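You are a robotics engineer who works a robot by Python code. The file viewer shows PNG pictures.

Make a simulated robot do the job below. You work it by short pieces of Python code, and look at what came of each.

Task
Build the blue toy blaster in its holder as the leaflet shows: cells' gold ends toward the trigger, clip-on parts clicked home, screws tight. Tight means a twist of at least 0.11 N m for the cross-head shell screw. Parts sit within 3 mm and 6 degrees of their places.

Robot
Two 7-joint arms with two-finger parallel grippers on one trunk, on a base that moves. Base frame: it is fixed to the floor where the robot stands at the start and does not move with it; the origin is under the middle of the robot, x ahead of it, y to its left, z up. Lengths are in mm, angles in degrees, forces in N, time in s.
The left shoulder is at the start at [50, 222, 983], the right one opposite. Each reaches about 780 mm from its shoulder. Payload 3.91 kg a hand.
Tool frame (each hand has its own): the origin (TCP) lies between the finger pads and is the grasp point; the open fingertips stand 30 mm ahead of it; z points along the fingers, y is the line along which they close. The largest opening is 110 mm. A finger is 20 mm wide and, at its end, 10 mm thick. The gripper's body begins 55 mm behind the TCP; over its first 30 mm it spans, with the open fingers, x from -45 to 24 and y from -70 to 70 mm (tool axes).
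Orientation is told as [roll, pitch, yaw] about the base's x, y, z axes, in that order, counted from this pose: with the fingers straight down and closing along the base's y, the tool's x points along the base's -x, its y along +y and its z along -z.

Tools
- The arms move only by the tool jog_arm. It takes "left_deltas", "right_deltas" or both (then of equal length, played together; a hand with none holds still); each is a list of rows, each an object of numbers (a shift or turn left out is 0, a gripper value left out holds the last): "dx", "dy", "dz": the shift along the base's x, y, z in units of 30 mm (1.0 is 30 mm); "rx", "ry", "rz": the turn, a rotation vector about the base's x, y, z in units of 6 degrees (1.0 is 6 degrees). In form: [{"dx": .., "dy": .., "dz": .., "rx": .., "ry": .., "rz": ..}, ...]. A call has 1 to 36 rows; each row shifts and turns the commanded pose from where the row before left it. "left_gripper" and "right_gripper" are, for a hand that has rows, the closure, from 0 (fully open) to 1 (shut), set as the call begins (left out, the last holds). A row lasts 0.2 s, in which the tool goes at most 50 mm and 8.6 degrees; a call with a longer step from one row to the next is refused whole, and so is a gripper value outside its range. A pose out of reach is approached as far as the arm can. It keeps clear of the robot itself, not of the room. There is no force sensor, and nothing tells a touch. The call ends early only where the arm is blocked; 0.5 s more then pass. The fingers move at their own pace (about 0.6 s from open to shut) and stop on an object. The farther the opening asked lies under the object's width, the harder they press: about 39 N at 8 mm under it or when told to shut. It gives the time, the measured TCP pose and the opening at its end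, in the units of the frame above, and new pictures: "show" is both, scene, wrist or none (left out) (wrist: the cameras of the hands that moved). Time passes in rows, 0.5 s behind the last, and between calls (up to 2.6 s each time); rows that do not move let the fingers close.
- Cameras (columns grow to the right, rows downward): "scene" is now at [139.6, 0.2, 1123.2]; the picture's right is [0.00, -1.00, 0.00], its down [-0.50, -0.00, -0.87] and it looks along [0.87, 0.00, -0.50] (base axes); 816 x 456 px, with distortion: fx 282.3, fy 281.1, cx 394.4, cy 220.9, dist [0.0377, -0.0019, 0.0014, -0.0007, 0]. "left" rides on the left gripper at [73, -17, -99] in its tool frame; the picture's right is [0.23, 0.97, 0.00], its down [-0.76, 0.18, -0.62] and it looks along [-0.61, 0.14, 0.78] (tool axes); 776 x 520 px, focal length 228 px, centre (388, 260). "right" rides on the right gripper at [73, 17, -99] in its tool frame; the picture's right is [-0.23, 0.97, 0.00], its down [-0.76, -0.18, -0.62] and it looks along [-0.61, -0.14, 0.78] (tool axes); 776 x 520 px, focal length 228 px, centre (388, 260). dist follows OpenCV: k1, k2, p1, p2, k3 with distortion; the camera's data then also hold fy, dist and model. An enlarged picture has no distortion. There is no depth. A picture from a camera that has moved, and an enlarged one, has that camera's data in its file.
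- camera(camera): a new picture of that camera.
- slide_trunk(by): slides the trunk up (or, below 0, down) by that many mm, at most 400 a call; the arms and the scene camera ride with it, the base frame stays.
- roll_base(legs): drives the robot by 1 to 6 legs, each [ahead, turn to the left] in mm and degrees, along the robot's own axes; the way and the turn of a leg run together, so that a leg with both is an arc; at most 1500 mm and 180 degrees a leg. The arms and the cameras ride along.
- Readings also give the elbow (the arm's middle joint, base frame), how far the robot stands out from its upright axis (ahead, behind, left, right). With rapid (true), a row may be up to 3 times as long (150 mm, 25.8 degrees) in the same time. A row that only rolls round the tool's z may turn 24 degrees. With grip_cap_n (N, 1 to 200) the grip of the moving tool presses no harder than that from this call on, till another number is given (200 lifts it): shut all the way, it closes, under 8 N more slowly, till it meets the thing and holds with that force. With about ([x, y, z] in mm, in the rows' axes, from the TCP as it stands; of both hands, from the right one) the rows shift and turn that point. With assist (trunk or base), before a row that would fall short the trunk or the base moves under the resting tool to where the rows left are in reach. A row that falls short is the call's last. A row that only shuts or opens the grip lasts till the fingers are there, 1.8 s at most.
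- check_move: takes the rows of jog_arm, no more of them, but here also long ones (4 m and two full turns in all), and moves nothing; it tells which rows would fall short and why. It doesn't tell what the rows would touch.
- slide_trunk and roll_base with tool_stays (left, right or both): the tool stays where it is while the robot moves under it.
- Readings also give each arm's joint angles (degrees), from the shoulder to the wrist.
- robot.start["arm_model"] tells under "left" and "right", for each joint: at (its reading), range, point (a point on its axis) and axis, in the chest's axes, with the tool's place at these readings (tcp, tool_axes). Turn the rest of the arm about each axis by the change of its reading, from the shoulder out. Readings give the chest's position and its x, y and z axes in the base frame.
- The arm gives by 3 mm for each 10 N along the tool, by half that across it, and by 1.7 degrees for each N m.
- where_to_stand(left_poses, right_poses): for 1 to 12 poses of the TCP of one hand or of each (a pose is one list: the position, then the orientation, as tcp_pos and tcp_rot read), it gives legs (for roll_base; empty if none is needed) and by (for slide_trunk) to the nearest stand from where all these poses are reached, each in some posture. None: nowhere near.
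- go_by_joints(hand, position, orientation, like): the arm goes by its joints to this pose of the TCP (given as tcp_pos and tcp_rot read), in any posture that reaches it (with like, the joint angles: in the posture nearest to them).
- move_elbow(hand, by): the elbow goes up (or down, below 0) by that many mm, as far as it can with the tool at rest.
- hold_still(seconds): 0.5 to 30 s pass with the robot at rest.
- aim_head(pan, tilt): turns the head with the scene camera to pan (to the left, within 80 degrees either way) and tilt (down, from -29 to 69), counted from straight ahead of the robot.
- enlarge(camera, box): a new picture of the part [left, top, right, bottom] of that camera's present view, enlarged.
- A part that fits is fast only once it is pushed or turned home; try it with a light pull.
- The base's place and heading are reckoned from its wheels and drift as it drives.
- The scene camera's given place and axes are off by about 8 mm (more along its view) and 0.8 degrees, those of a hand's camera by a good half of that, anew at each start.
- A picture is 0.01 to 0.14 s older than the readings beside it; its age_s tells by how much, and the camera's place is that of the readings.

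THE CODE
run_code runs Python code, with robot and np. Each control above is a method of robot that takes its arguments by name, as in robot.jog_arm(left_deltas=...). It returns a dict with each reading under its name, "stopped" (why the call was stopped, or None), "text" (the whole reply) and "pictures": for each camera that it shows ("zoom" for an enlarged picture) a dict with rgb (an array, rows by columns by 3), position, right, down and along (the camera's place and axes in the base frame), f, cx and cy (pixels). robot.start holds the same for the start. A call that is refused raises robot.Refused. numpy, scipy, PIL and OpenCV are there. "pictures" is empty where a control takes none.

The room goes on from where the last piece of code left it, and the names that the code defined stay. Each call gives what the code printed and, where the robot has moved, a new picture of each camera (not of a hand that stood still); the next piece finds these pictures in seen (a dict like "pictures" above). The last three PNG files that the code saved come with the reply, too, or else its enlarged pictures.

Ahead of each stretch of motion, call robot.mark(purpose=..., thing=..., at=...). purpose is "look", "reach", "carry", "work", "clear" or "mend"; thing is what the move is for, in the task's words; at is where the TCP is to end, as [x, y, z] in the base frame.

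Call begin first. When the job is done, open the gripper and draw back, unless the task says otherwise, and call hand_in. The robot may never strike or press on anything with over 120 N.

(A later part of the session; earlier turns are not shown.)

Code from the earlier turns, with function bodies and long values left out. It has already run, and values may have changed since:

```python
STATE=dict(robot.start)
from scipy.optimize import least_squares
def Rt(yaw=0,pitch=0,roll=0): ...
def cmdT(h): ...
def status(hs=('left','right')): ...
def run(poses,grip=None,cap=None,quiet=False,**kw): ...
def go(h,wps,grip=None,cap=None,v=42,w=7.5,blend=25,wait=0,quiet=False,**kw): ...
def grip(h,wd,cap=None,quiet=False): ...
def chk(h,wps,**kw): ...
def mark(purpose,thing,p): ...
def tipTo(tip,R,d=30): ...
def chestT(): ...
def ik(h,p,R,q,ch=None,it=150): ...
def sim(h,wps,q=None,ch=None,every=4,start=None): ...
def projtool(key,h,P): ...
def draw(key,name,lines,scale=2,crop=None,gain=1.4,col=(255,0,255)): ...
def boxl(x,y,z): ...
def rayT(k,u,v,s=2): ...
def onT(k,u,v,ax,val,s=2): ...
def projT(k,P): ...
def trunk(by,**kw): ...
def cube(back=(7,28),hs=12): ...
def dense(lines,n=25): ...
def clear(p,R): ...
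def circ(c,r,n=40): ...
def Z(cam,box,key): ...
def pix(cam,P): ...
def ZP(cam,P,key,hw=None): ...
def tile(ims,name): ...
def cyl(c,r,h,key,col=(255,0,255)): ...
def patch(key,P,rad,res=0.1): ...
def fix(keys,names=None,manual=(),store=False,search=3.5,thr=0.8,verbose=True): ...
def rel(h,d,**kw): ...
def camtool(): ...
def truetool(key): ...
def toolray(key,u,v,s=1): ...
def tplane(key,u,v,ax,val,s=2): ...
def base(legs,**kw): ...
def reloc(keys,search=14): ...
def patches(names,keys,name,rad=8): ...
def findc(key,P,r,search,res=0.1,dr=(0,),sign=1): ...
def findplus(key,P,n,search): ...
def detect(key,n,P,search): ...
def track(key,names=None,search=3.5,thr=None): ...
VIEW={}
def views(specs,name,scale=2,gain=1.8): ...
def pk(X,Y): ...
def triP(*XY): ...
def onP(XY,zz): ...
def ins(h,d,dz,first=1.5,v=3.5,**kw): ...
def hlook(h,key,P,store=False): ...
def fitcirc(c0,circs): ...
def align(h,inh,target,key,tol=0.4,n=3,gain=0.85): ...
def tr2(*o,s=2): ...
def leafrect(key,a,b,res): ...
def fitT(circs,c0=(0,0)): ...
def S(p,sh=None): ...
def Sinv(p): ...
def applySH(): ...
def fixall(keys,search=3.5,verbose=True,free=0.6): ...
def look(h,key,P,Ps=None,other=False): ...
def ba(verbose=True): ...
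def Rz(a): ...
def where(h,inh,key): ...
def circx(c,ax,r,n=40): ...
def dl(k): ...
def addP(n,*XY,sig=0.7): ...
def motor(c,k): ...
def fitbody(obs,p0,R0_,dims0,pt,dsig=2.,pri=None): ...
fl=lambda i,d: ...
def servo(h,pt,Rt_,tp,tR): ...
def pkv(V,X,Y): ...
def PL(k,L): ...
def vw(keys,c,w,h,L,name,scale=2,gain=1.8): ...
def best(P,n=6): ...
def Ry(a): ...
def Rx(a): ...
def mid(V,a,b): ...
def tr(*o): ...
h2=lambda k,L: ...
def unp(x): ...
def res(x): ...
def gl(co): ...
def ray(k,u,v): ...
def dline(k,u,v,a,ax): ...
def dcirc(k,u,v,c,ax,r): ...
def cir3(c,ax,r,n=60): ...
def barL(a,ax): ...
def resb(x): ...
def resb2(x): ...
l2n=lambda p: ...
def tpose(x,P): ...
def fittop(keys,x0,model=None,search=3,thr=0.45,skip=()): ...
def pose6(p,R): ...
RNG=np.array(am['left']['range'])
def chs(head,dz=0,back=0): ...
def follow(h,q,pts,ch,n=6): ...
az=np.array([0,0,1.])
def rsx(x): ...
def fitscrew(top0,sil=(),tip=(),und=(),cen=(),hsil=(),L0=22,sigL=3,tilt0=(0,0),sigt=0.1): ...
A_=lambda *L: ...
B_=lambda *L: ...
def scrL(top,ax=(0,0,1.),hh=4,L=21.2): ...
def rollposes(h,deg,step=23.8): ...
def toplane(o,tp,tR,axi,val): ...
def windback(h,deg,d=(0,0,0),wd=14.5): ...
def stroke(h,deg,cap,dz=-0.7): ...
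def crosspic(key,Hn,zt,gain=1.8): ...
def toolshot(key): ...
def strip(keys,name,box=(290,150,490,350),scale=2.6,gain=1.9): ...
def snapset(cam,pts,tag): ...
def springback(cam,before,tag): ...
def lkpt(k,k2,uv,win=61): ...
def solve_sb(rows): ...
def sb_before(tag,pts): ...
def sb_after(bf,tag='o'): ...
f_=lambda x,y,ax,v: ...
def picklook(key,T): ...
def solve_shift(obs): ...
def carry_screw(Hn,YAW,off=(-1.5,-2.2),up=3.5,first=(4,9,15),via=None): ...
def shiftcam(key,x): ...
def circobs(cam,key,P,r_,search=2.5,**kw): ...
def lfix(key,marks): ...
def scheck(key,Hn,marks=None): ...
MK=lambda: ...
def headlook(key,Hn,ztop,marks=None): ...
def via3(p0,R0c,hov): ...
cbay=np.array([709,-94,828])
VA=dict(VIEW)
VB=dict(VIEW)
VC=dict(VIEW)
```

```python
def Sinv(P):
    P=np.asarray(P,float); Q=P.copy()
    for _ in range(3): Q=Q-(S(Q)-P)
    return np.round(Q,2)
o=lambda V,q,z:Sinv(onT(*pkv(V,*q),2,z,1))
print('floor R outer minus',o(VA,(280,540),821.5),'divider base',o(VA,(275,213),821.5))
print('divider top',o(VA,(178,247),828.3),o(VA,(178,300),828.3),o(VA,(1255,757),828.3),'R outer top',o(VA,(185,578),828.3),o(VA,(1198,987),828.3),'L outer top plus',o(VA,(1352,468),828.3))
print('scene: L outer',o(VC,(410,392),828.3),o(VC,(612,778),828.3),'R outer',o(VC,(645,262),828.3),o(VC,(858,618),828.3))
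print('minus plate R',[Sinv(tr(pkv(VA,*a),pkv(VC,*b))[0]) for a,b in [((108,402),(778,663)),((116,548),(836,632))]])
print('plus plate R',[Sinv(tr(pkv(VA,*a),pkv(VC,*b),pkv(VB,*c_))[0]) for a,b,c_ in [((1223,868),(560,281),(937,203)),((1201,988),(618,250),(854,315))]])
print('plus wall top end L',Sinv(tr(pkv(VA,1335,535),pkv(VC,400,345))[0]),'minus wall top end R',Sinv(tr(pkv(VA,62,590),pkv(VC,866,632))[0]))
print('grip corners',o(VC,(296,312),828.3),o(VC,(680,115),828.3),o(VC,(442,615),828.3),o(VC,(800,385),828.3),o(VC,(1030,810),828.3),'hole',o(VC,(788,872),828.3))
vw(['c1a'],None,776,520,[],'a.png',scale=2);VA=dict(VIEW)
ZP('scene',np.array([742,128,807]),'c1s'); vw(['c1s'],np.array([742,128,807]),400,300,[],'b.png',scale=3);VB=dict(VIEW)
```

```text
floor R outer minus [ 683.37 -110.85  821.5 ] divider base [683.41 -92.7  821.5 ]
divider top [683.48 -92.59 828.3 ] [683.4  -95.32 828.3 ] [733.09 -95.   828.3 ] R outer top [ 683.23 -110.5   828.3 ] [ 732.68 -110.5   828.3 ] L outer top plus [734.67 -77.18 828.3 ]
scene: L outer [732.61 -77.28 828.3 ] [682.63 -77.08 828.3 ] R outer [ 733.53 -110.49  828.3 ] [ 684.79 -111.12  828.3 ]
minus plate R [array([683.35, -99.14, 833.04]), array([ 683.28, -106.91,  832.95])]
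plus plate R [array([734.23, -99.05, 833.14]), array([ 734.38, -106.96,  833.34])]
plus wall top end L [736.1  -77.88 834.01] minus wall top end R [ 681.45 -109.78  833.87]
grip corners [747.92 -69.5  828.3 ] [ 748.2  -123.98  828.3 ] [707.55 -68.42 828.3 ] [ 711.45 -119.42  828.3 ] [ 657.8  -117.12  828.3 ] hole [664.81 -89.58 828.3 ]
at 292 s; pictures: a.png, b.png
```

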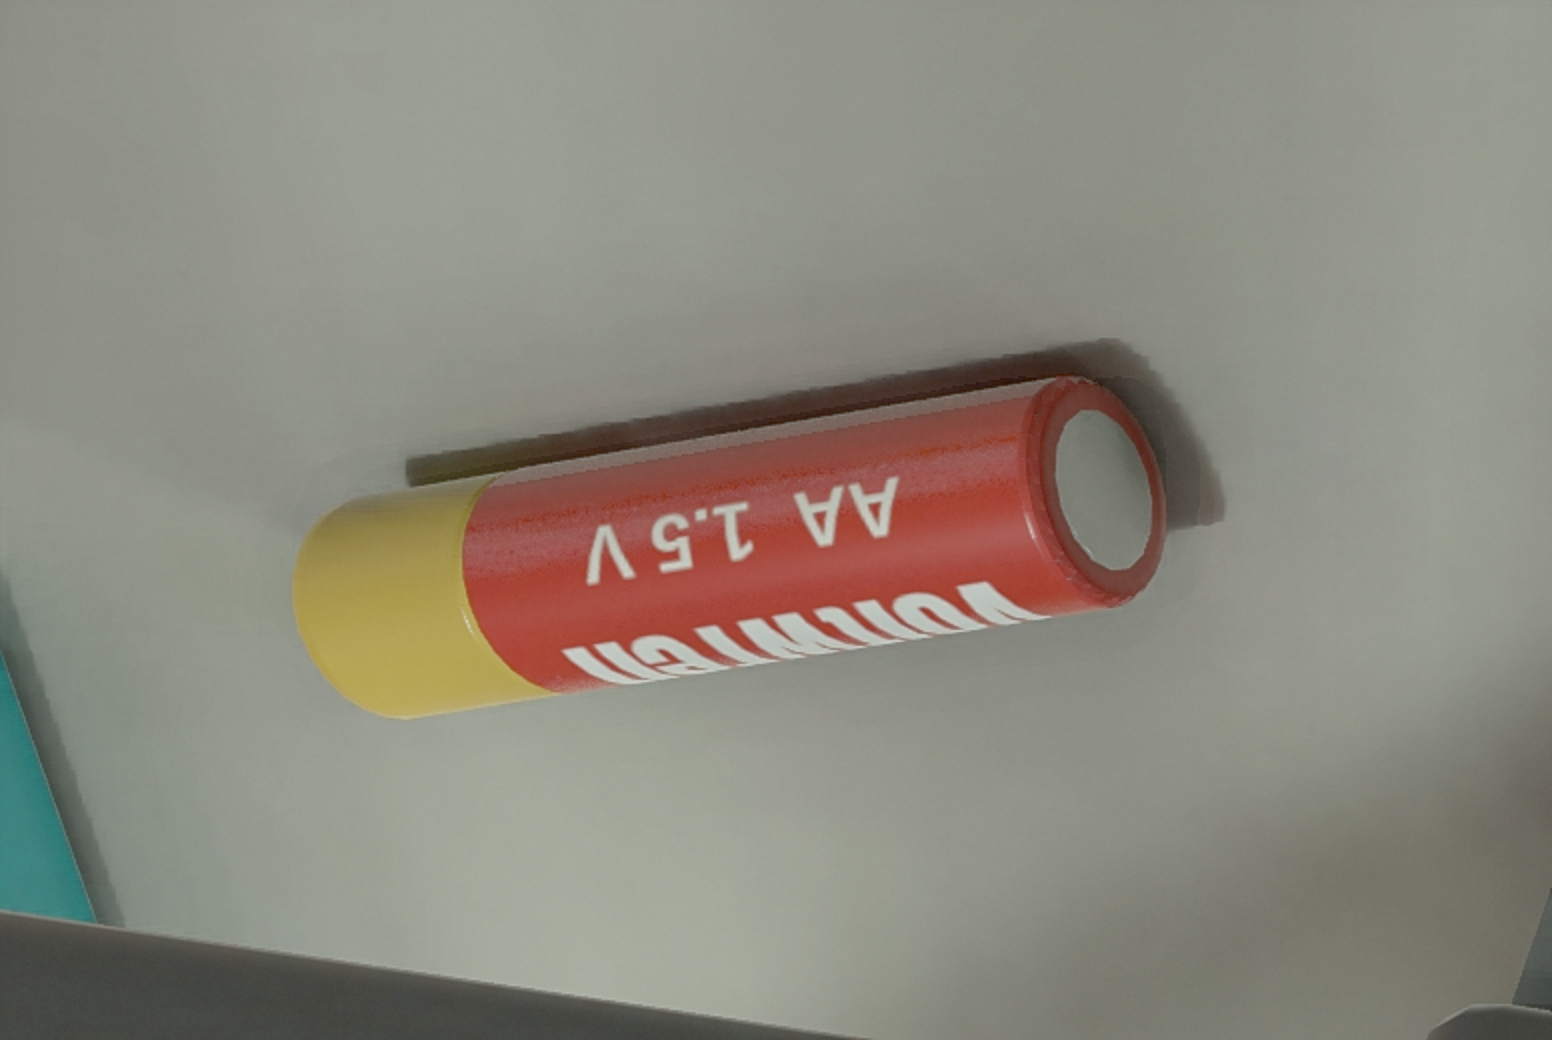

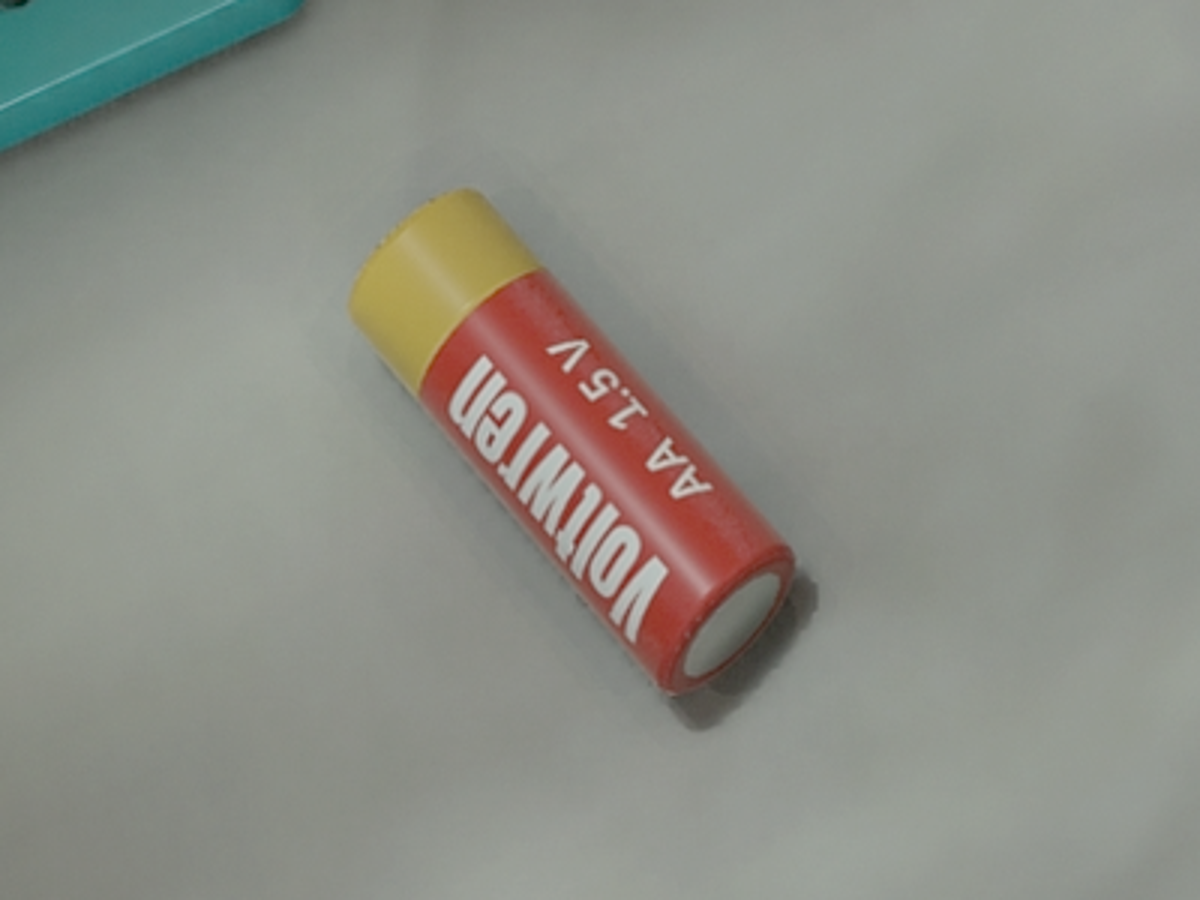

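```python
qL=STATE['left_joint angles']; qR=STATE['right_joint angles']
def marg(q,n=6): return np.minimum(q-RNG[:,0],RNG[:,1]-q)[:n].min()
PLs=[('bayR',[708.8,-103,864],-90),('cell1',[742,128,840],110),('bayL',[708.8,-85,864],90),('cover',[690,272,836],0),('coverup',[700,262,866],0),('grip',[705,-94,864],0),('s4',[654.6,108.6,851],90),('s4up',[654.6,108.6,868],90),('hole',[664.7,-89.4,876],220),('hole2',[664.7,-89.4,876],70),('hole3',[664.7,-89.4,876],-80)]
PRs=[('knob',[962.7,-368.3,840],0),('kh',[781.7,-138.8,875],0),('cap',[911,-407,836],0),('ch',[781.7,-94.6,872],0),('win',[875,-337,831],0),('wh',[781,-216.6,873],90)]
for head,dz in [(-8,-60),(-5,-40),(-3,-40),(0,0),(-10,-100)]:
    ch=chs(head,dz); print('--- heading',head,'chest z',round(ch[0][2]))
    dh=head+39.3; c0=chestT()[0]
    st=lambda h:(Rz(dh)@(cmdT(h)[0]+[0,0,40*(h=='left')]-c0)+c0+[0,0,dz],Rz(dh)@cmdT(h)[1])
    o=follow('left',qL,[st('left')]+[(np.array(p,float),Rt(y)) for _,p,y in PLs[:1]]+[(np.array([720,0,880.]),Rt(10))]+[(np.array(p,float),Rt(y)) for _,p,y in PLs[1:]],ch,n=10)
    o=[o[1]]+o[3:]
    print('  L',[(n_[0],'e%.0f'%e,'J2 %.0f'%q[1],'J4 %.0f'%q[3],'J7 %.0f'%q[6]) for n_,(q,e,el,wr) in zip(PLs,o)])
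    o=follow('right',qR,[st('right')]+[(np.array(p,float),Rt(y)) for _,p,y in PRs],ch,n=10)[1:]
    print('  R',[(n_[0],'e%.0f'%e,'J2 %.0f'%q[1],'J4 %.0f'%q[3],'J7 %.0f'%q[6],'m%.0f'%marg(q),'elv %.0f'%el[1]) for n_,(q,e,el,wr) in zip(PRs,o)])
```

```text
--- heading -8 chest z 1164
  L [('bayR', 'e0', 'J2 -11', 'J4 87', 'J7 -162'), ('cell1', 'e0', 'J2 36', 'J4 123', 'J7 26'), ('bayL', 'e0', 'J2 -7', 'J4 91', 'J7 16'), ('cover', 'e0', 'J2 69', 'J4 142', 'J7 -92'), ('coverup', 'e0', 'J2 68', 'J4 144', 'J7 -92'), ('grip', 'e0', 'J2 -9', 'J4 90', 'J7 -71'), ('s4', 'e0', 'J2 27', 'J4 135', 'J7 27'), ('s4up', 'e0', 'J2 27', 'J4 137', 'J7 28'), ('hole', 'e0', 'J2 -11', 'J4 96', 'J7 144'), ('hole2', 'e0', 'J2 -10', 'J4 96', 'J7 5'), ('hole3', 'e0', 'J2 -12', 'J4 96', 'J7 -142')]
  R [('knob', 'e46', 'J2 147', 'J4 75', 'J7 -172', 'm0', 'elv -340'), ('kh', 'e4', 'J2 147', 'J4 116', 'J7 -116', 'm0', 'elv -335'), ('cap', 'e30', 'J2 142', 'J4 76', 'J7 -172', 'm0', 'elv -342'), ('ch', 'e20', 'J2 147', 'J4 120', 'J7 -111', 'm0', 'elv -334'), ('win', 'e13', 'J2 147', 'J4 83', 'J7 -172', 'm0', 'elv -341'), ('wh', 'e50', 'J2 147', 'J4 127', 'J7 -172', 'm0', 'elv -338')]
--- heading -5 chest z 1184
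  L [('bayR', 'e0', 'J2 -15', 'J4 83', 'J7 -165'), ('cell1', 'e0', 'J2 33', 'J4 119', 'J7 22'), ('bayL', 'e0', 'J2 -10', 'J4 87', 'J7 11'), ('cover', 'e0', 'J2 63', 'J4 138', 'J7 -92'), ('coverup', 'e0', 'J2 62', 'J4 139', 'J7 -92'), ('grip', 'e0', 'J2 -12', 'J4 85', 'J7 -74'), ('s4', 'e0', 'J2 26', 'J4 131', 'J7 22'), ('s4up', 'e0', 'J2 25', 'J4 133', 'J7 23'), ('hole', 'e0', 'J2 -14', 'J4 93', 'J7 137'), ('hole2', 'e0', 'J2 -13', 'J4 93', 'J7 1'), ('hole3', 'e0', 'J2 -15', 'J4 93', 'J7 -145')]
  R [('knob', 'e43', 'J2 147', 'J4 77', 'J7 -172', 'm0', 'elv -329'), ('kh', 'e3', 'J2 147', 'J4 117', 'J7 -112', 'm0', 'elv -323'), ('cap', 'e32', 'J2 146', 'J4 78', 'J7 -172', 'm0', 'elv -361'), ('ch', 'e18', 'J2 147', 'J4 120', 'J7 -107', 'm0', 'elv -322'), ('win', 'e15', 'J2 147', 'J4 85', 'J7 -172', 'm0', 'elv -330'), ('wh', 'e41', 'J2 147', 'J4 125', 'J7 -172', 'm0', 'elv -328')]
--- heading -3 chest z 1184
  L [('bayR', 'e0', 'J2 -17', 'J4 81', 'J7 -167'), ('cell1', 'e0', 'J2 30', 'J4 117', 'J7 20'), ('bayL', 'e0', 'J2 -12', 'J4 86', 'J7 10'), ('cover', 'e0', 'J2 60', 'J4 136', 'J7 -93'), ('coverup', 'e0', 'J2 59', 'J4 138', 'J7 -93'), ('grip', 'e0', 'J2 -15', 'J4 84', 'J7 -76'), ('s4', 'e0', 'J2 24', 'J4 129', 'J7 21'), ('s4up', 'e0', 'J2 24', 'J4 131', 'J7 22'), ('hole', 'e0', 'J2 -16', 'J4 91', 'J7 135'), ('hole2', 'e0', 'J2 -14', 'J4 91', 'J7 -1'), ('hole3', 'e0', 'J2 -17', 'J4 91', 'J7 -147')]
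  R [('knob', 'e48', 'J2 144', 'J4 75', 'J7 -172', 'm0', 'elv -322'), ('kh', 'e0', 'J2 147', 'J4 118', 'J7 -110', 'm0', 'elv -315'), ('cap', 'e29', 'J2 142', 'J4 78', 'J7 -172', 'm0', 'elv -366'), ('ch', 'e13', 'J2 147', 'J4 120', 'J7 -105', 'm0', 'elv -313'), ('win', 'e11', 'J2 145', 'J4 85', 'J7 -172', 'm0', 'elv -329'), ('wh', 'e37', 'J2 147', 'J4 126', 'J7 -172', 'm0', 'elv -320')]
--- heading 0 chest z 1224
  L [('bayR', 'e0', 'J2 -21', 'J4 74', 'J7 -171'), ('cell1', 'e0', 'J2 26', 'J4 110', 'J7 14'), ('bayL', 'e0', 'J2 -15', 'J4 79', 'J7 4'), ('cover', 'e0', 'J2 54', 'J4 129', 'J7 -94'), ('coverup', 'e0', 'J2 53', 'J4 131', 'J7 -94'), ('grip', 'e0', 'J2 -18', 'J4 77', 'J7 -81'), ('s4', 'e0', 'J2 22', 'J4 123', 'J7 13'), ('s4up', 'e0', 'J2 22', 'J4 125', 'J7 14'), ('hole', 'e0', 'J2 -18', 'J4 85', 'J7 124'), ('hole2', 'e0', 'J2 -16', 'J4 85', 'J7 -7'), ('hole3', 'e0', 'J2 -20', 'J4 85', 'J7 -150')]
  R [('knob', 'e51', 'J2 140', 'J4 78', 'J7 -172', 'm0', 'elv -308'), ('kh', 'e8', 'J2 147', 'J4 118', 'J7 -104', 'm0', 'elv -302'), ('cap', 'e44', 'J2 140', 'J4 82', 'J7 -172', 'm0', 'elv -364'), ('ch', 'e24', 'J2 147', 'J4 121', 'J7 -100', 'm0', 'elv -301'), ('win', 'e33', 'J2 147', 'J4 90', 'J7 -172', 'm0', 'elv -341'), ('wh', 'e25', 'J2 147', 'J4 121', 'J7 -172', 'm0', 'elv -307')]
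--- heading -10 chest z 1124
  L [('bayR', 'e0', 'J2 -9', 'J4 91', 'J7 -159'), ('cell1', 'e0', 'J2 39', 'J4 129', 'J7 30'), ('bayL', 'e0', 'J2 -5', 'J4 96', 'J7 20'), ('cover', 'e10', 'J2 68', 'J4 144', 'J7 -93'), ('coverup', 'e12', 'J2 62', 'J4 144', 'J7 -93'), ('grip', 'e0', 'J2 -11', 'J4 94', 'J7 -68'), ('s4', 'e0', 'J2 15', 'J4 140', 'J7 43'), ('s4up', 'e0', 'J2 16', 'J4 141', 'J7 42'), ('hole', 'e0', 'J2 -14', 'J4 100', 'J7 159'), ('hole2', 'e0', 'J2 -12', 'J4 100', 'J7 10'), ('hole3', 'e0', 'J2 -11', 'J4 100', 'J7 -140')]
  R [('knob', 'e41', 'J2 147', 'J4 72', 'J7 -172', 'm0', 'elv -346'), ('kh', 'e0', 'J2 147', 'J4 115', 'J7 -119', 'm0', 'elv -341'), ('cap', 'e23', 'J2 145', 'J4 73', 'J7 -172', 'm0', 'elv -354'), ('ch', 'e15', 'J2 147', 'J4 118', 'J7 -113', 'm0', 'elv -341'), ('win', 'e4', 'J2 147', 'J4 79', 'J7 -172', 'm0', 'elv -347'), ('wh', 'e61', 'J2 147', 'J4 131', 'J7 -172', 'm0', 'elv -342')]
at 292 s; pictures: none, as the robot has not moved
```

```python
PRs=[('knob',[962.7,-368.3,840],-25),('kh',[781.7,-138.8,885],-25),('kh',[781.7,-138.8,870],-25),('cap',[911,-407,836],-25),('ch',[781.7,-94.6,885],-25),('ch',[781.7,-94.6,868],-25),('win',[875,-337,831],-90),('wh',[781,-216.6,873],0)]
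for head,dz in [(-8,-230),(-8,-180),(-5,-230),(-5,-160),(0,-230),(0,-160),(-12,-200)]:
    ch=chs(head,dz); print('--- heading',head,'chest z',round(ch[0][2]))
    dh=head+39.3; c0=chestT()[0]
    st=lambda h,dzz:(Rz(dh)@(cmdT(h)[0]+[0,0,40*(h=='left')]-c0)+c0+[0,0,dzz],Rz(dh)@cmdT(h)[1])
    o=follow('right',qR,[st('right',dz),st('right',0)]+[(np.array(p,float),Rt(y)) for _,p,y in PRs],ch,n=10)[2:]
    print('  R',[(n_[0],'e%.0f'%e,'J2 %.0f'%q[1],'J4 %.0f'%q[3],'J7 %.0f'%q[6],'m%.0f'%marg(q),'elv %.0f'%el[1]) for n_,(q,e,el,wr) in zip(PRs,o)])
    o=follow('left',qL,[st('left',dz),st('left',0)]+[(np.array(p,float),Rt(y)) for _,p,y in PLs[:1]]+[(np.array([720,0,880.]),Rt(10))]+[(np.array(p,float),Rt(y)) for _,p,y in PLs[1:]],ch,n=10)
    o=[o[2]]+o[4:]
    print('  L',[(n_[0],'e%.0f'%e,'J2 %.0f'%q[1],'J4 %.0f'%q[3],'J7 %.0f'%q[6],'ez %.0f'%el[2]) for n_,(q,e,el,wr) in zip(PLs,o)])
```

```text
'J7 -107', 'm0', 'elv -324'), ('kh', 'e0', 'J2 147', 'J4 117', 'J7 -106', 'm0', 'elv -325'), ('cap', 'e0', 'J2 139', 'J4 59', 'J7 -160', 'm3', 'elv -367'), ('ch', 'e0', 'J2 147', 'J4 115', 'J7 -95', 'm0', 'elv -326'), ('ch', 'e0', 'J2 147', 'J4 116', 'J7 -94', 'm0', 'elv -327'), ('win', 'e0', 'J2 132', 'J4 82', 'J7 -76', 'm9', 'elv -385'), ('wh', 'e0', 'J2 127', 'J4 115', 'J7 -136', 'm18', 'elv -400')]
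  L [('bayR', 'e0', 'J2 -10', 'J4 90', 'J7 -162', 'ez 1046'), ('cell1', 'e0', 'J2 35', 'J4 130', 'J7 28', 'ez 1097'), ('bayL', 'e0', 'J2 -7', 'J4 94', 'J7 16', 'ez 1100'), ('cover', 'e19', 'J2 60', 'J4 144', 'J7 -107', 'ez 1124'), ('coverup', 'e9', 'J2 56', 'J4 144', 'J7 -108', 'ez 1153'), ('grip', 'e0', 'J2 -17', 'J4 92', 'J7 -90', 'ez 1191'), ('s4', 'e0', 'J2 -3', 'J4 140', 'J7 -26', 'ez 1281'), ('s4up', 'e0', 'J2 0', 'J4 140', 'J7 -26', 'ez 1285'), ('hole', 'e0', 'J2 -23', 'J4 98', 'J7 118', 'ez 1232'), ('hole2', 'e0', 'J2 -12', 'J4 98', 'J7 -2', 'ez 1158'), ('hole3', 'e0', 'J2 -10', 'J4 98', 'J7 -144', 'ez 1079')]
--- heading -8 chest z 1044
  R [('knob', 'e15', 'J2 147', 'J4 58', 'J7 -158', 'm0', 'elv -337'), ('kh', 'e0', 'J2 147', 'J4 118', 'J7 -102', 'm0', 'elv -328'), ('kh', 'e0', 'J2 147', 'J4 118', 'J7 -101', 'm0', 'elv -329'), ('cap', 'e0', 'J2 141', 'J4 59', 'J7 -162', 'm0', 'elv -361'), ('ch', 'e0', 'J2 147', 'J4 117', 'J7 -91', 'm0', 'elv -329'), ('ch', 'e0', 'J2 147', 'J4 117', 'J7 -90', 'm0', 'elv -330'), ('win', 'e0', 'J2 131', 'J4 83', 'J7 -75', 'm1', 'elv -391'), ('wh', 'e0', 'J2 126', 'J4 117', 'J7 -134', 'm10', 'elv -404')]
  L [('bayR', 'e0', 'J2 -11', 'J4 91', 'J7 -161', 'ez 1065'), ('cell1', 'e0', 'J2 36', 'J4 130', 'J7 32', 'ez 1083'), ('bayL', 'e0', 'J2 -7', 'J4 95', 'J7 20', 'ez 1087'), ('cover', 'e19', 'J2 60', 'J4 144', 'J7 -102', 'ez 1147'), ('coverup', 'e14', 'J2 56', 'J4 144', 'J7 -103', 'ez 1179'), ('grip', 'e0', 'J2 -19', 'J4 94', 'J7 -85', 'ez 1213'), ('s4', 'e0', 'J2 -10', 'J4 141', 'J7 -18', 'ez 1310'), ('s4up', 'e0', 'J2 -7', 'J4 141', 'J7 -18', 'ez 1318'), ('hole', 'e0', 'J2 -23', 'J4 99', 'J7 132', 'ez 1249'), ('hole2', 'e0', 'J2 -13', 'J4 99', 'J7 3', 'ez 1167'), ('hole3', 'e0', 'J2 -11', 'J4 99', 'J7 -143', 'ez 1106')]
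--- heading -5 chest z 994
  R [('knob', 'e0', 'J2 146', 'J4 49', 'J7 -160', 'm0', 'elv -327'), ('kh', 'e0', 'J2 147', 'J4 119', 'J7 -109', 'm0', 'elv -315'), ('kh', 'e0', 'J2 147', 'J4 120', 'J7 -107', 'm0', 'elv -316'), ('cap', 'e0', 'J2 135', 'J4 63', 'J7 -160', 'm9', 'elv -368'), ('ch', 'e0', 'J2 147', 'J4 118', 'J7 -97', 'm0', 'elv -315'), ('ch', 'e0', 'J2 147', 'J4 119', 'J7 -95', 'm0', 'elv -315'), ('win', 'e0', 'J2 132', 'J4 86', 'J7 -78', 'm15', 'elv -378'), ('wh', 'e0', 'J2 126', 'J4 118', 'J7 -137', 'm21', 'elv -394')]
  L [('bayR', 'e0', 'J2 -14', 'J4 87', 'J7 -164', 'ez 1046'), ('cell1', 'e0', 'J2 31', 'J4 127', 'J7 26', 'ez 1100'), ('bayL', 'e0', 'J2 -11', 'J4 92', 'J7 14', 'ez 1099'), ('cover', 'e12', 'J2 54', 'J4 144', 'J7 -107', 'ez 1146'), ('coverup', 'e3', 'J2 50', 'J4 144', 'J7 -109', 'ez 1174'), ('grip', 'e0', 'J2 -18', 'J4 90', 'J7 -89', 'ez 1179'), ('s4', 'e0', 'J2 -2', 'J4 138', 'J7 -21', 'ez 1277'), ('s4up', 'e0', 'J2 1', 'J4 137', 'J7 -22', 'ez 1280'), ('hole', 'e0', 'J2 -23', 'J4 96', 'J7 121', 'ez 1224'), ('hole2', 'e0', 'J2 -14', 'J4 96', 'J7 -3', 'ez 1145'), ('hole3', 'e0', 'J2 -13', 'J4 96', 'J7 -146', 'ez 1071')]
--- heading -5 chest z 1064
  R [('knob', 'e9', 'J2 147', 'J4 58', 'J7 -161', 'm0', 'elv -326'), ('kh', 'e0', 'J2 147', 'J4 121', 'J7 -101', 'm0', 'elv -318'), ('kh', 'e0', 'J2 147', 'J4 121', 'J7 -99', 'm0', 'elv -319'), ('cap', 'e0', 'J2 135', 'J4 63', 'J7 -159', 'm0', 'elv -370'), ('ch', 'e0', 'J2 147', 'J4 120', 'J7 -90', 'm0', 'elv -318'), ('ch', 'e0', 'J2 147', 'J4 120', 'J7 -88', 'm0', 'elv -318'), ('win', 'e0', 'J2 130', 'J4 85', 'J7 -75', 'm6', 'elv -387'), ('wh', 'e0', 'J2 125', 'J4 120', 'J7 -133', 'm16', 'elv -400')]
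  L [('bayR', 'e0', 'J2 -14', 'J4 88', 'J7 -163', 'ez 1072'), ('cell1', 'e0', 'J2 32', 'J4 127', 'J7 30', 'ez 1077'), ('bayL', 'e0', 'J2 -11', 'J4 93', 'J7 18', 'ez 1080'), ('cover', 'e12', 'J2 54', 'J4 144', 'J7 -98', 'ez 1173'), ('coverup', 'e8', 'J2 50', 'J4 144', 'J7 -100', 'ez 1206'), ('grip', 'e0', 'J2 -19', 'J4 91', 'J7 -81', 'ez 1197'), ('s4', 'e0', 'J2 -11', 'J4 139', 'J7 1', 'ez 1311'), ('s4up', 'e0', 'J2 -7', 'J4 139', 'J7 -0', 'ez 1319'), ('hole', 'e0', 'J2 -23', 'J4 97', 'J7 140', 'ez 1236'), ('hole2', 'e0', 'J2 -16', 'J4 97', 'J7 3', 'ez 1158'), ('hole3', 'e0', 'J2 -14', 'J4 97', 'J7 -145', 'ez 1110')]
--- heading 0 chest z 994
  R [('knob', 'e0', 'J2 137', 'J4 57', 'J7 -157', 'm6', 'elv -341'), ('kh', 'e0', 'J2 140', 'J4 123', 'J7 -105', 'm7', 'elv -328'), ('kh', 'e0', 'J2 141', 'J4 124', 'J7 -104', 'm6', 'elv -327'), ('cap', 'e0', 'J2 128', 'J4 69', 'J7 -158', 'm16', 'elv -377'), ('ch', 'e0', 'J2 147', 'J4 122', 'J7 -99', 'm0', 'elv -299'), ('ch', 'e0', 'J2 147', 'J4 123', 'J7 -97', 'm0', 'elv -299'), ('win', 'e0', 'J2 132', 'J4 91', 'J7 -80', 'm15', 'elv -365'), ('wh', 'e0', 'J2 125', 'J4 122', 'J7 -138', 'm22', 'elv -386')]
  L [('bayR', 'e0', 'J2 -19', 'J4 83', 'J7 -168', 'ez 1046'), ('cell1', 'e0', 'J2 25', 'J4 123', 'J7 22', 'ez 1104'), ('bayL', 'e0', 'J2 -16', 'J4 88', 'J7 10', 'ez 1098'), ('cover', 'e2', 'J2 61', 'J4 144', 'J7 -100', 'ez 1061'), ('coverup', 'e0', 'J2 57', 'J4 141', 'J7 -102', 'ez 1099'), ('grip', 'e0', 'J2 -18', 'J4 86', 'J7 -83', 'ez 1124'), ('s4', 'e0', 'J2 9', 'J4 135', 'J7 6', 'ez 1227'), ('s4up', 'e0', 'J2 12', 'J4 134', 'J7 4', 'ez 1229'), ('hole', 'e0', 'J2 -23', 'J4 92', 'J7 128', 'ez 1202'), ('hole2', 'e0', 'J2 -18', 'J4 92', 'J7 -4', 'ez 1119'), ('hole3', 'e0', 'J2 -18', 'J4 92', 'J7 -149', 'ez 1057')]
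--- heading 0 chest z 1064
  R [('knob', 'e0', 'J2 140', 'J4 57', 'J7 -160', 'm0', 'elv -332'), ('kh', 'e0', 'J2 147', 'J4 126', 'J7 -102', 'm0', 'elv -302'), ('kh', 'e0', 'J2 147', 'J4 126', 'J7 -100', 'm0', 'elv -302'), ('cap', 'e0', 'J2 128', 'J4 69', 'J7 -159', 'm8', 'elv -375'), ('ch', 'e0', 'J2 147', 'J4 125', 'J7 -91', 'm0', 'elv -299'), ('ch', 'e0', 'J2 147', 'J4 125', 'J7 -88', 'm0', 'elv -299'), ('win', 'e0', 'J2 128', 'J4 90', 'J7 -76', 'm17', 'elv -377'), ('wh', 'e0', 'J2 123', 'J4 124', 'J7 -133', 'm20', 'elv -391')]
  L [('bayR', 'e0', 'J2 -19', 'J4 84', 'J7 -167', 'ez 1072'), ('cell1', 'e0', 'J2 26', 'J4 123', 'J7 26', 'ez 1079'), ('bayL', 'e0', 'J2 -16', 'J4 89', 'J7 14', 'ez 1080'), ('cover', 'e2', 'J2 60', 'J4 144', 'J7 -97', 'ez 1091'), ('coverup', 'e0', 'J2 56', 'J4 143', 'J7 -97', 'ez 1135'), ('grip', 'e0', 'J2 -19', 'J4 87', 'J7 -78', 'ez 1128'), ('s4', 'e0', 'J2 10', 'J4 135', 'J7 26', 'ez 1199'), ('s4up', 'e0', 'J2 12', 'J4 136', 'J7 24', 'ez 1207'), ('hole', 'e0', 'J2 -23', 'J4 94', 'J7 144', 'ez 1197'), ('hole2', 'e0', 'J2 -19', 'J4 94', 'J7 1', 'ez 1131'), ('hole3', 'e0', 'J2 -19', 'J4 94', 'J7 -148', 'ez 1096')]
--- heading -12 chest z 1024
  R [('knob', 'e26', 'J2 147', 'J4 60', 'J7 -155', 'm0', 'elv -350'), ('kh', 'e0', 'J2 147', 'J4 114', 'J7 -103', 'm0', 'elv -341'), ('kh', 'e0', 'J2 147', 'J4 114', 'J7 -101', 'm0', 'elv -342'), ('cap', 'e3', 'J2 147', 'J4 55', 'J7 -163', 'm0', 'elv -352'), ('ch', 'e3', 'J2 147', 'J4 113', 'J7 -91', 'm0', 'elv -345'), ('ch', 'e4', 'J2 147', 'J4 114', 'J7 -91', 'm0', 'elv -345'), ('win', 'e0', 'J2 138', 'J4 78', 'J7 -77', 'm0', 'elv -383'), ('wh', 'e0', 'J2 131', 'J4 113', 'J7 -136', 'm9', 'elv -398')]
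  L [('bayR', 'e0', 'J2 -6', 'J4 94', 'J7 -158', 'ez 1058'), ('cell1', 'e0', 'J2 40', 'J4 134', 'J7 33', 'ez 1086'), ('bayL', 'e0', 'J2 -3', 'J4 99', 'J7 22', 'ez 1093'), ('cover', 'e28', 'J2 69', 'J4 144', 'J7 -105', 'ez 1106'), ('coverup', 'e21', 'J2 64', 'J4 144', 'J7 -104', 'ez 1138'), ('grip', 'e0', 'J2 -15', 'J4 97', 'J7 -85', 'ez 1211'), ('s4', 'e0', 'J2 -7', 'J4 144', 'J7 -24', 'ez 1304'), ('s4up', 'e0', 'J2 -6', 'J4 144', 'J7 -32', 'ez 1311'), ('hole', 'e0', 'J2 -23', 'J4 102', 'J7 122', 'ez 1255'), ('hole2', 'e0', 'J2 -10', 'J4 102', 'J7 2', 'ez 1181'), ('hole3', 'e0', 'J2 -7', 'J4 102', 'J7 -141', 'ez 1105')]
at 292 s; pictures: none, as the robot has not moved
```

```python
ck=np.array([920,-370,808])
ZP('scene',ck,'k1s'); ZP('right',ck,'k1r')
vw(['k1s'],ck,520,330,[],'a.png',scale=3);VA=dict(VIEW)
vw(['k1r'],ck,520,400,[],'b.png',scale=3);VB=dict(VIEW)
for P in ([962.7,-368.3,810],[911,-407,808],[875,-337,804]): print(best(np.array(P,float),7))
```

```text
[(np.float64(5.75), 'r6', 'right'), (np.float64(2.82), 's1e', 'scene'), (np.float64(2.67), 'sFA', 'scene'), (np.float64(2.59), 's6', 'scene'), (np.float64(2.58), 'r4', 'right'), (np.float64(2.18), 'k1r', 'right'), (np.float64(2.14), 'k1s', 'scene')]
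[(np.float64(4.54), 'r6', 'right'), (np.float64(2.83), 's1e', 'scene'), (np.float64(2.61), 's6', 'scene'), (np.float64(2.3), 'r4', 'right'), (np.float64(2.28), 'k1r', 'right'), (np.float64(2.16), 'k1s', 'scene'), (np.float64(1.91), 'r3', 'right')]
[(np.float64(5.3), 'sb9o', 'left'), (np.float64(5.29), 'sb9', 'left'), (np.float64(3.11), 's1e', 'scene'), (np.float64(2.91), 's6', 'scene'), (np.float64(2.88), 'l51s', 'scene'), (np.float64(2.88), 'l50s', 'scene'), (np.float64(2.88), 'l48s', 'scene')]
at 292 s; pictures: a.png, b.png
```

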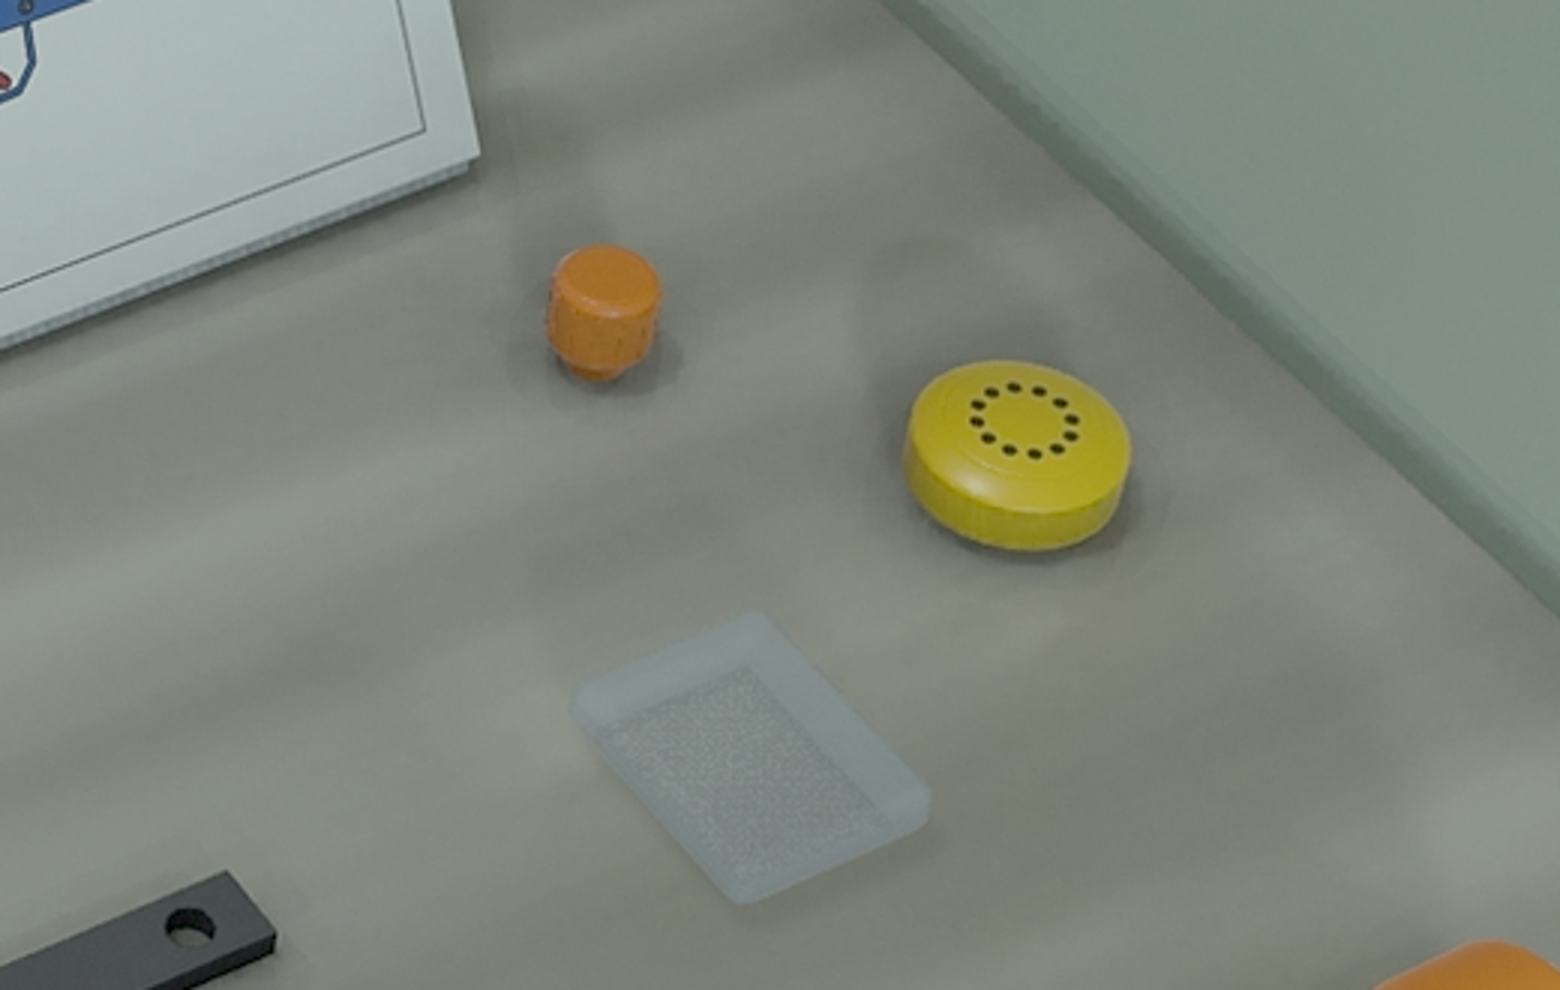

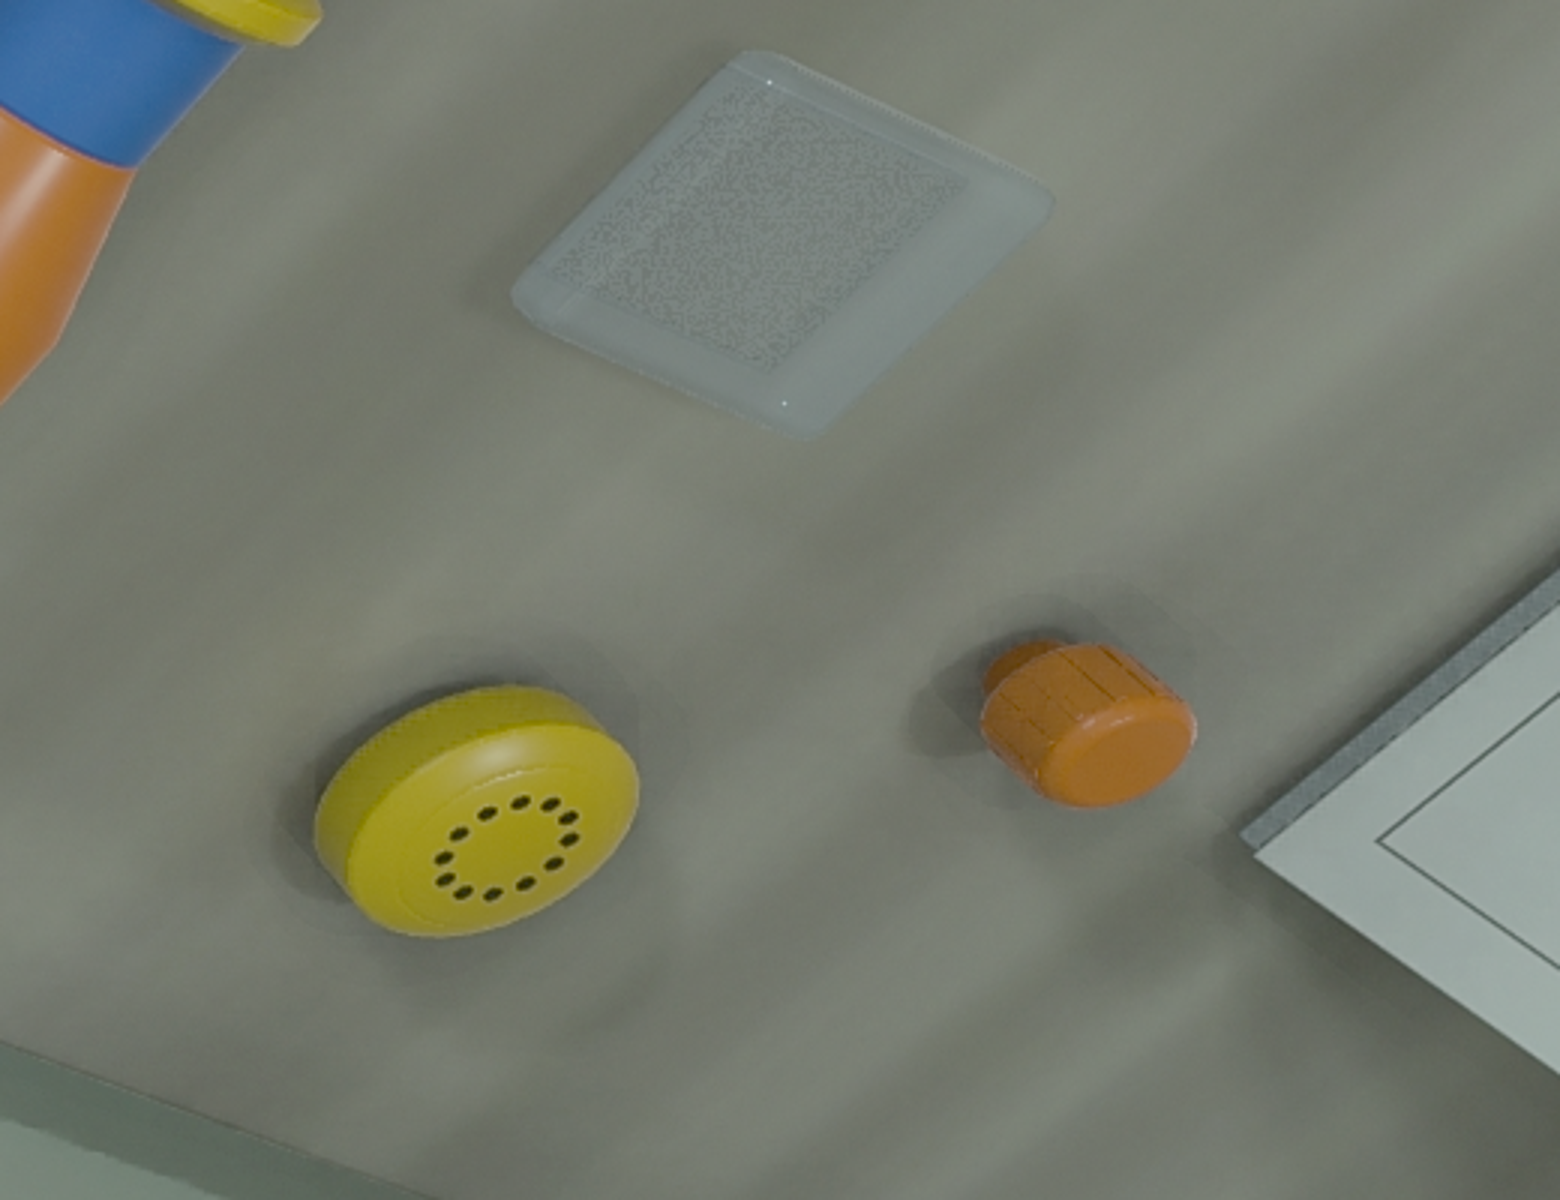

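```python
Kt,e=tr(pkv(VA,607,277),pkv(VB,1120,757)); print('knob top',Kt,e)
Ct,e=tr(pkv(VA,1024,420),pkv(VB,507,848)); print('cap top',Ct,e)
def fitring(c,picks,z0,r0):
    s_=least_squares(lambda x:[dcirc(*p,np.r_[c[:2],x[0]],az,x[1]) for p in picks],[z0,r0]); return np.round(s_.x,2),np.round(s_.fun,1)
print('knob r',[round(dline(*p,Kt,az),2) for p in A_((547,325),(660,320))+B_((1010,770),(1150,678))])
print('knob underside',fitring(Kt,A_((560,352),(600,372),(645,355))+B_((982,722),(1020,668),(1090,644)),806,8.5))
print('knob stem',fitring(Kt,A_((575,374),(598,382),(620,375))+B_((983,685),(1000,655),(1045,639)),800.3,4.7))
print('cap r',[round(dline(*p,Ct,az),2) for p in A_((904,460),(1129,470))+B_((330,872),(612,728))])
print('cap underside',fitring(Ct,A_((920,500),(980,542),(1040,550),(1100,528))+B_((314,835),(350,755),(430,700),(510,684)),804,16))
print('cap shoulder',fitring(Ct,A_((930,485),(1020,514),(1100,497),(1000,360))+B_((346,862),(420,765),(540,724),(440,938),(638,785)),811,16))
print('plug bottom scene',[onT(*pkv(VA,*q),2,800.3,1) for q in [(745,668),(880,822)]])
print('plug bottom right',[onT(*pkv(VB,*q),2,800.3,1) for q in [(970,182),(770,372),(548,272),(735,80)]])
VA1,VB1=dict(VA),dict(VB)
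vw(['sb9'],None,776,520,[],'a.png',scale=2,gain=2.2);VC=dict(VIEW)
vw(['r6'],None,776,520,[],'b.png',scale=2);VD=dict(VIEW)
```

```text
knob top [ 963.48 -368.47  817.34] [0.2 0.2]
cap top [ 911.52 -406.57  814.16] [0.3 0.3]
knob r [np.float64(7.66), np.float64(8.89), np.float64(8.49), np.float64(7.8)]
knob underside (array([805.8 ,   7.98]), array([0.1, 0.7, 0.4, 0.4, 0.3, 0.3]))
knob stem (array([799.89,   4.54]), array([0. , 0.4, 0.6, 0.4, 0.4, 0.3]))
cap r [np.float64(15.35), np.float64(16.27), np.float64(16.03), np.float64(16.42)]
cap underside (array([802.9 ,  15.84]), array([0.2, 0.2, 0.3, 0.2, 0.1, 0.1, 0. , 0.2]))
cap shoulder (array([810.73,  16.32]), array([1.6, 0.3, 0.3, 0.2, 0.3, 0.5, 0.7, 0.5, 0.2]))
plug bottom scene [array([ 899.76, -349.66,  800.3 ]), array([ 866.99, -348.51,  800.3 ])]
plug bottom right [array([ 901.95, -323.11,  800.3 ]), array([ 901.51, -349.25,  800.3 ]), array([ 868.07, -348.99,  800.3 ]), array([ 868.07, -323.65,  800.3 ])]
at 292 s; pictures: a.png, b.png
```

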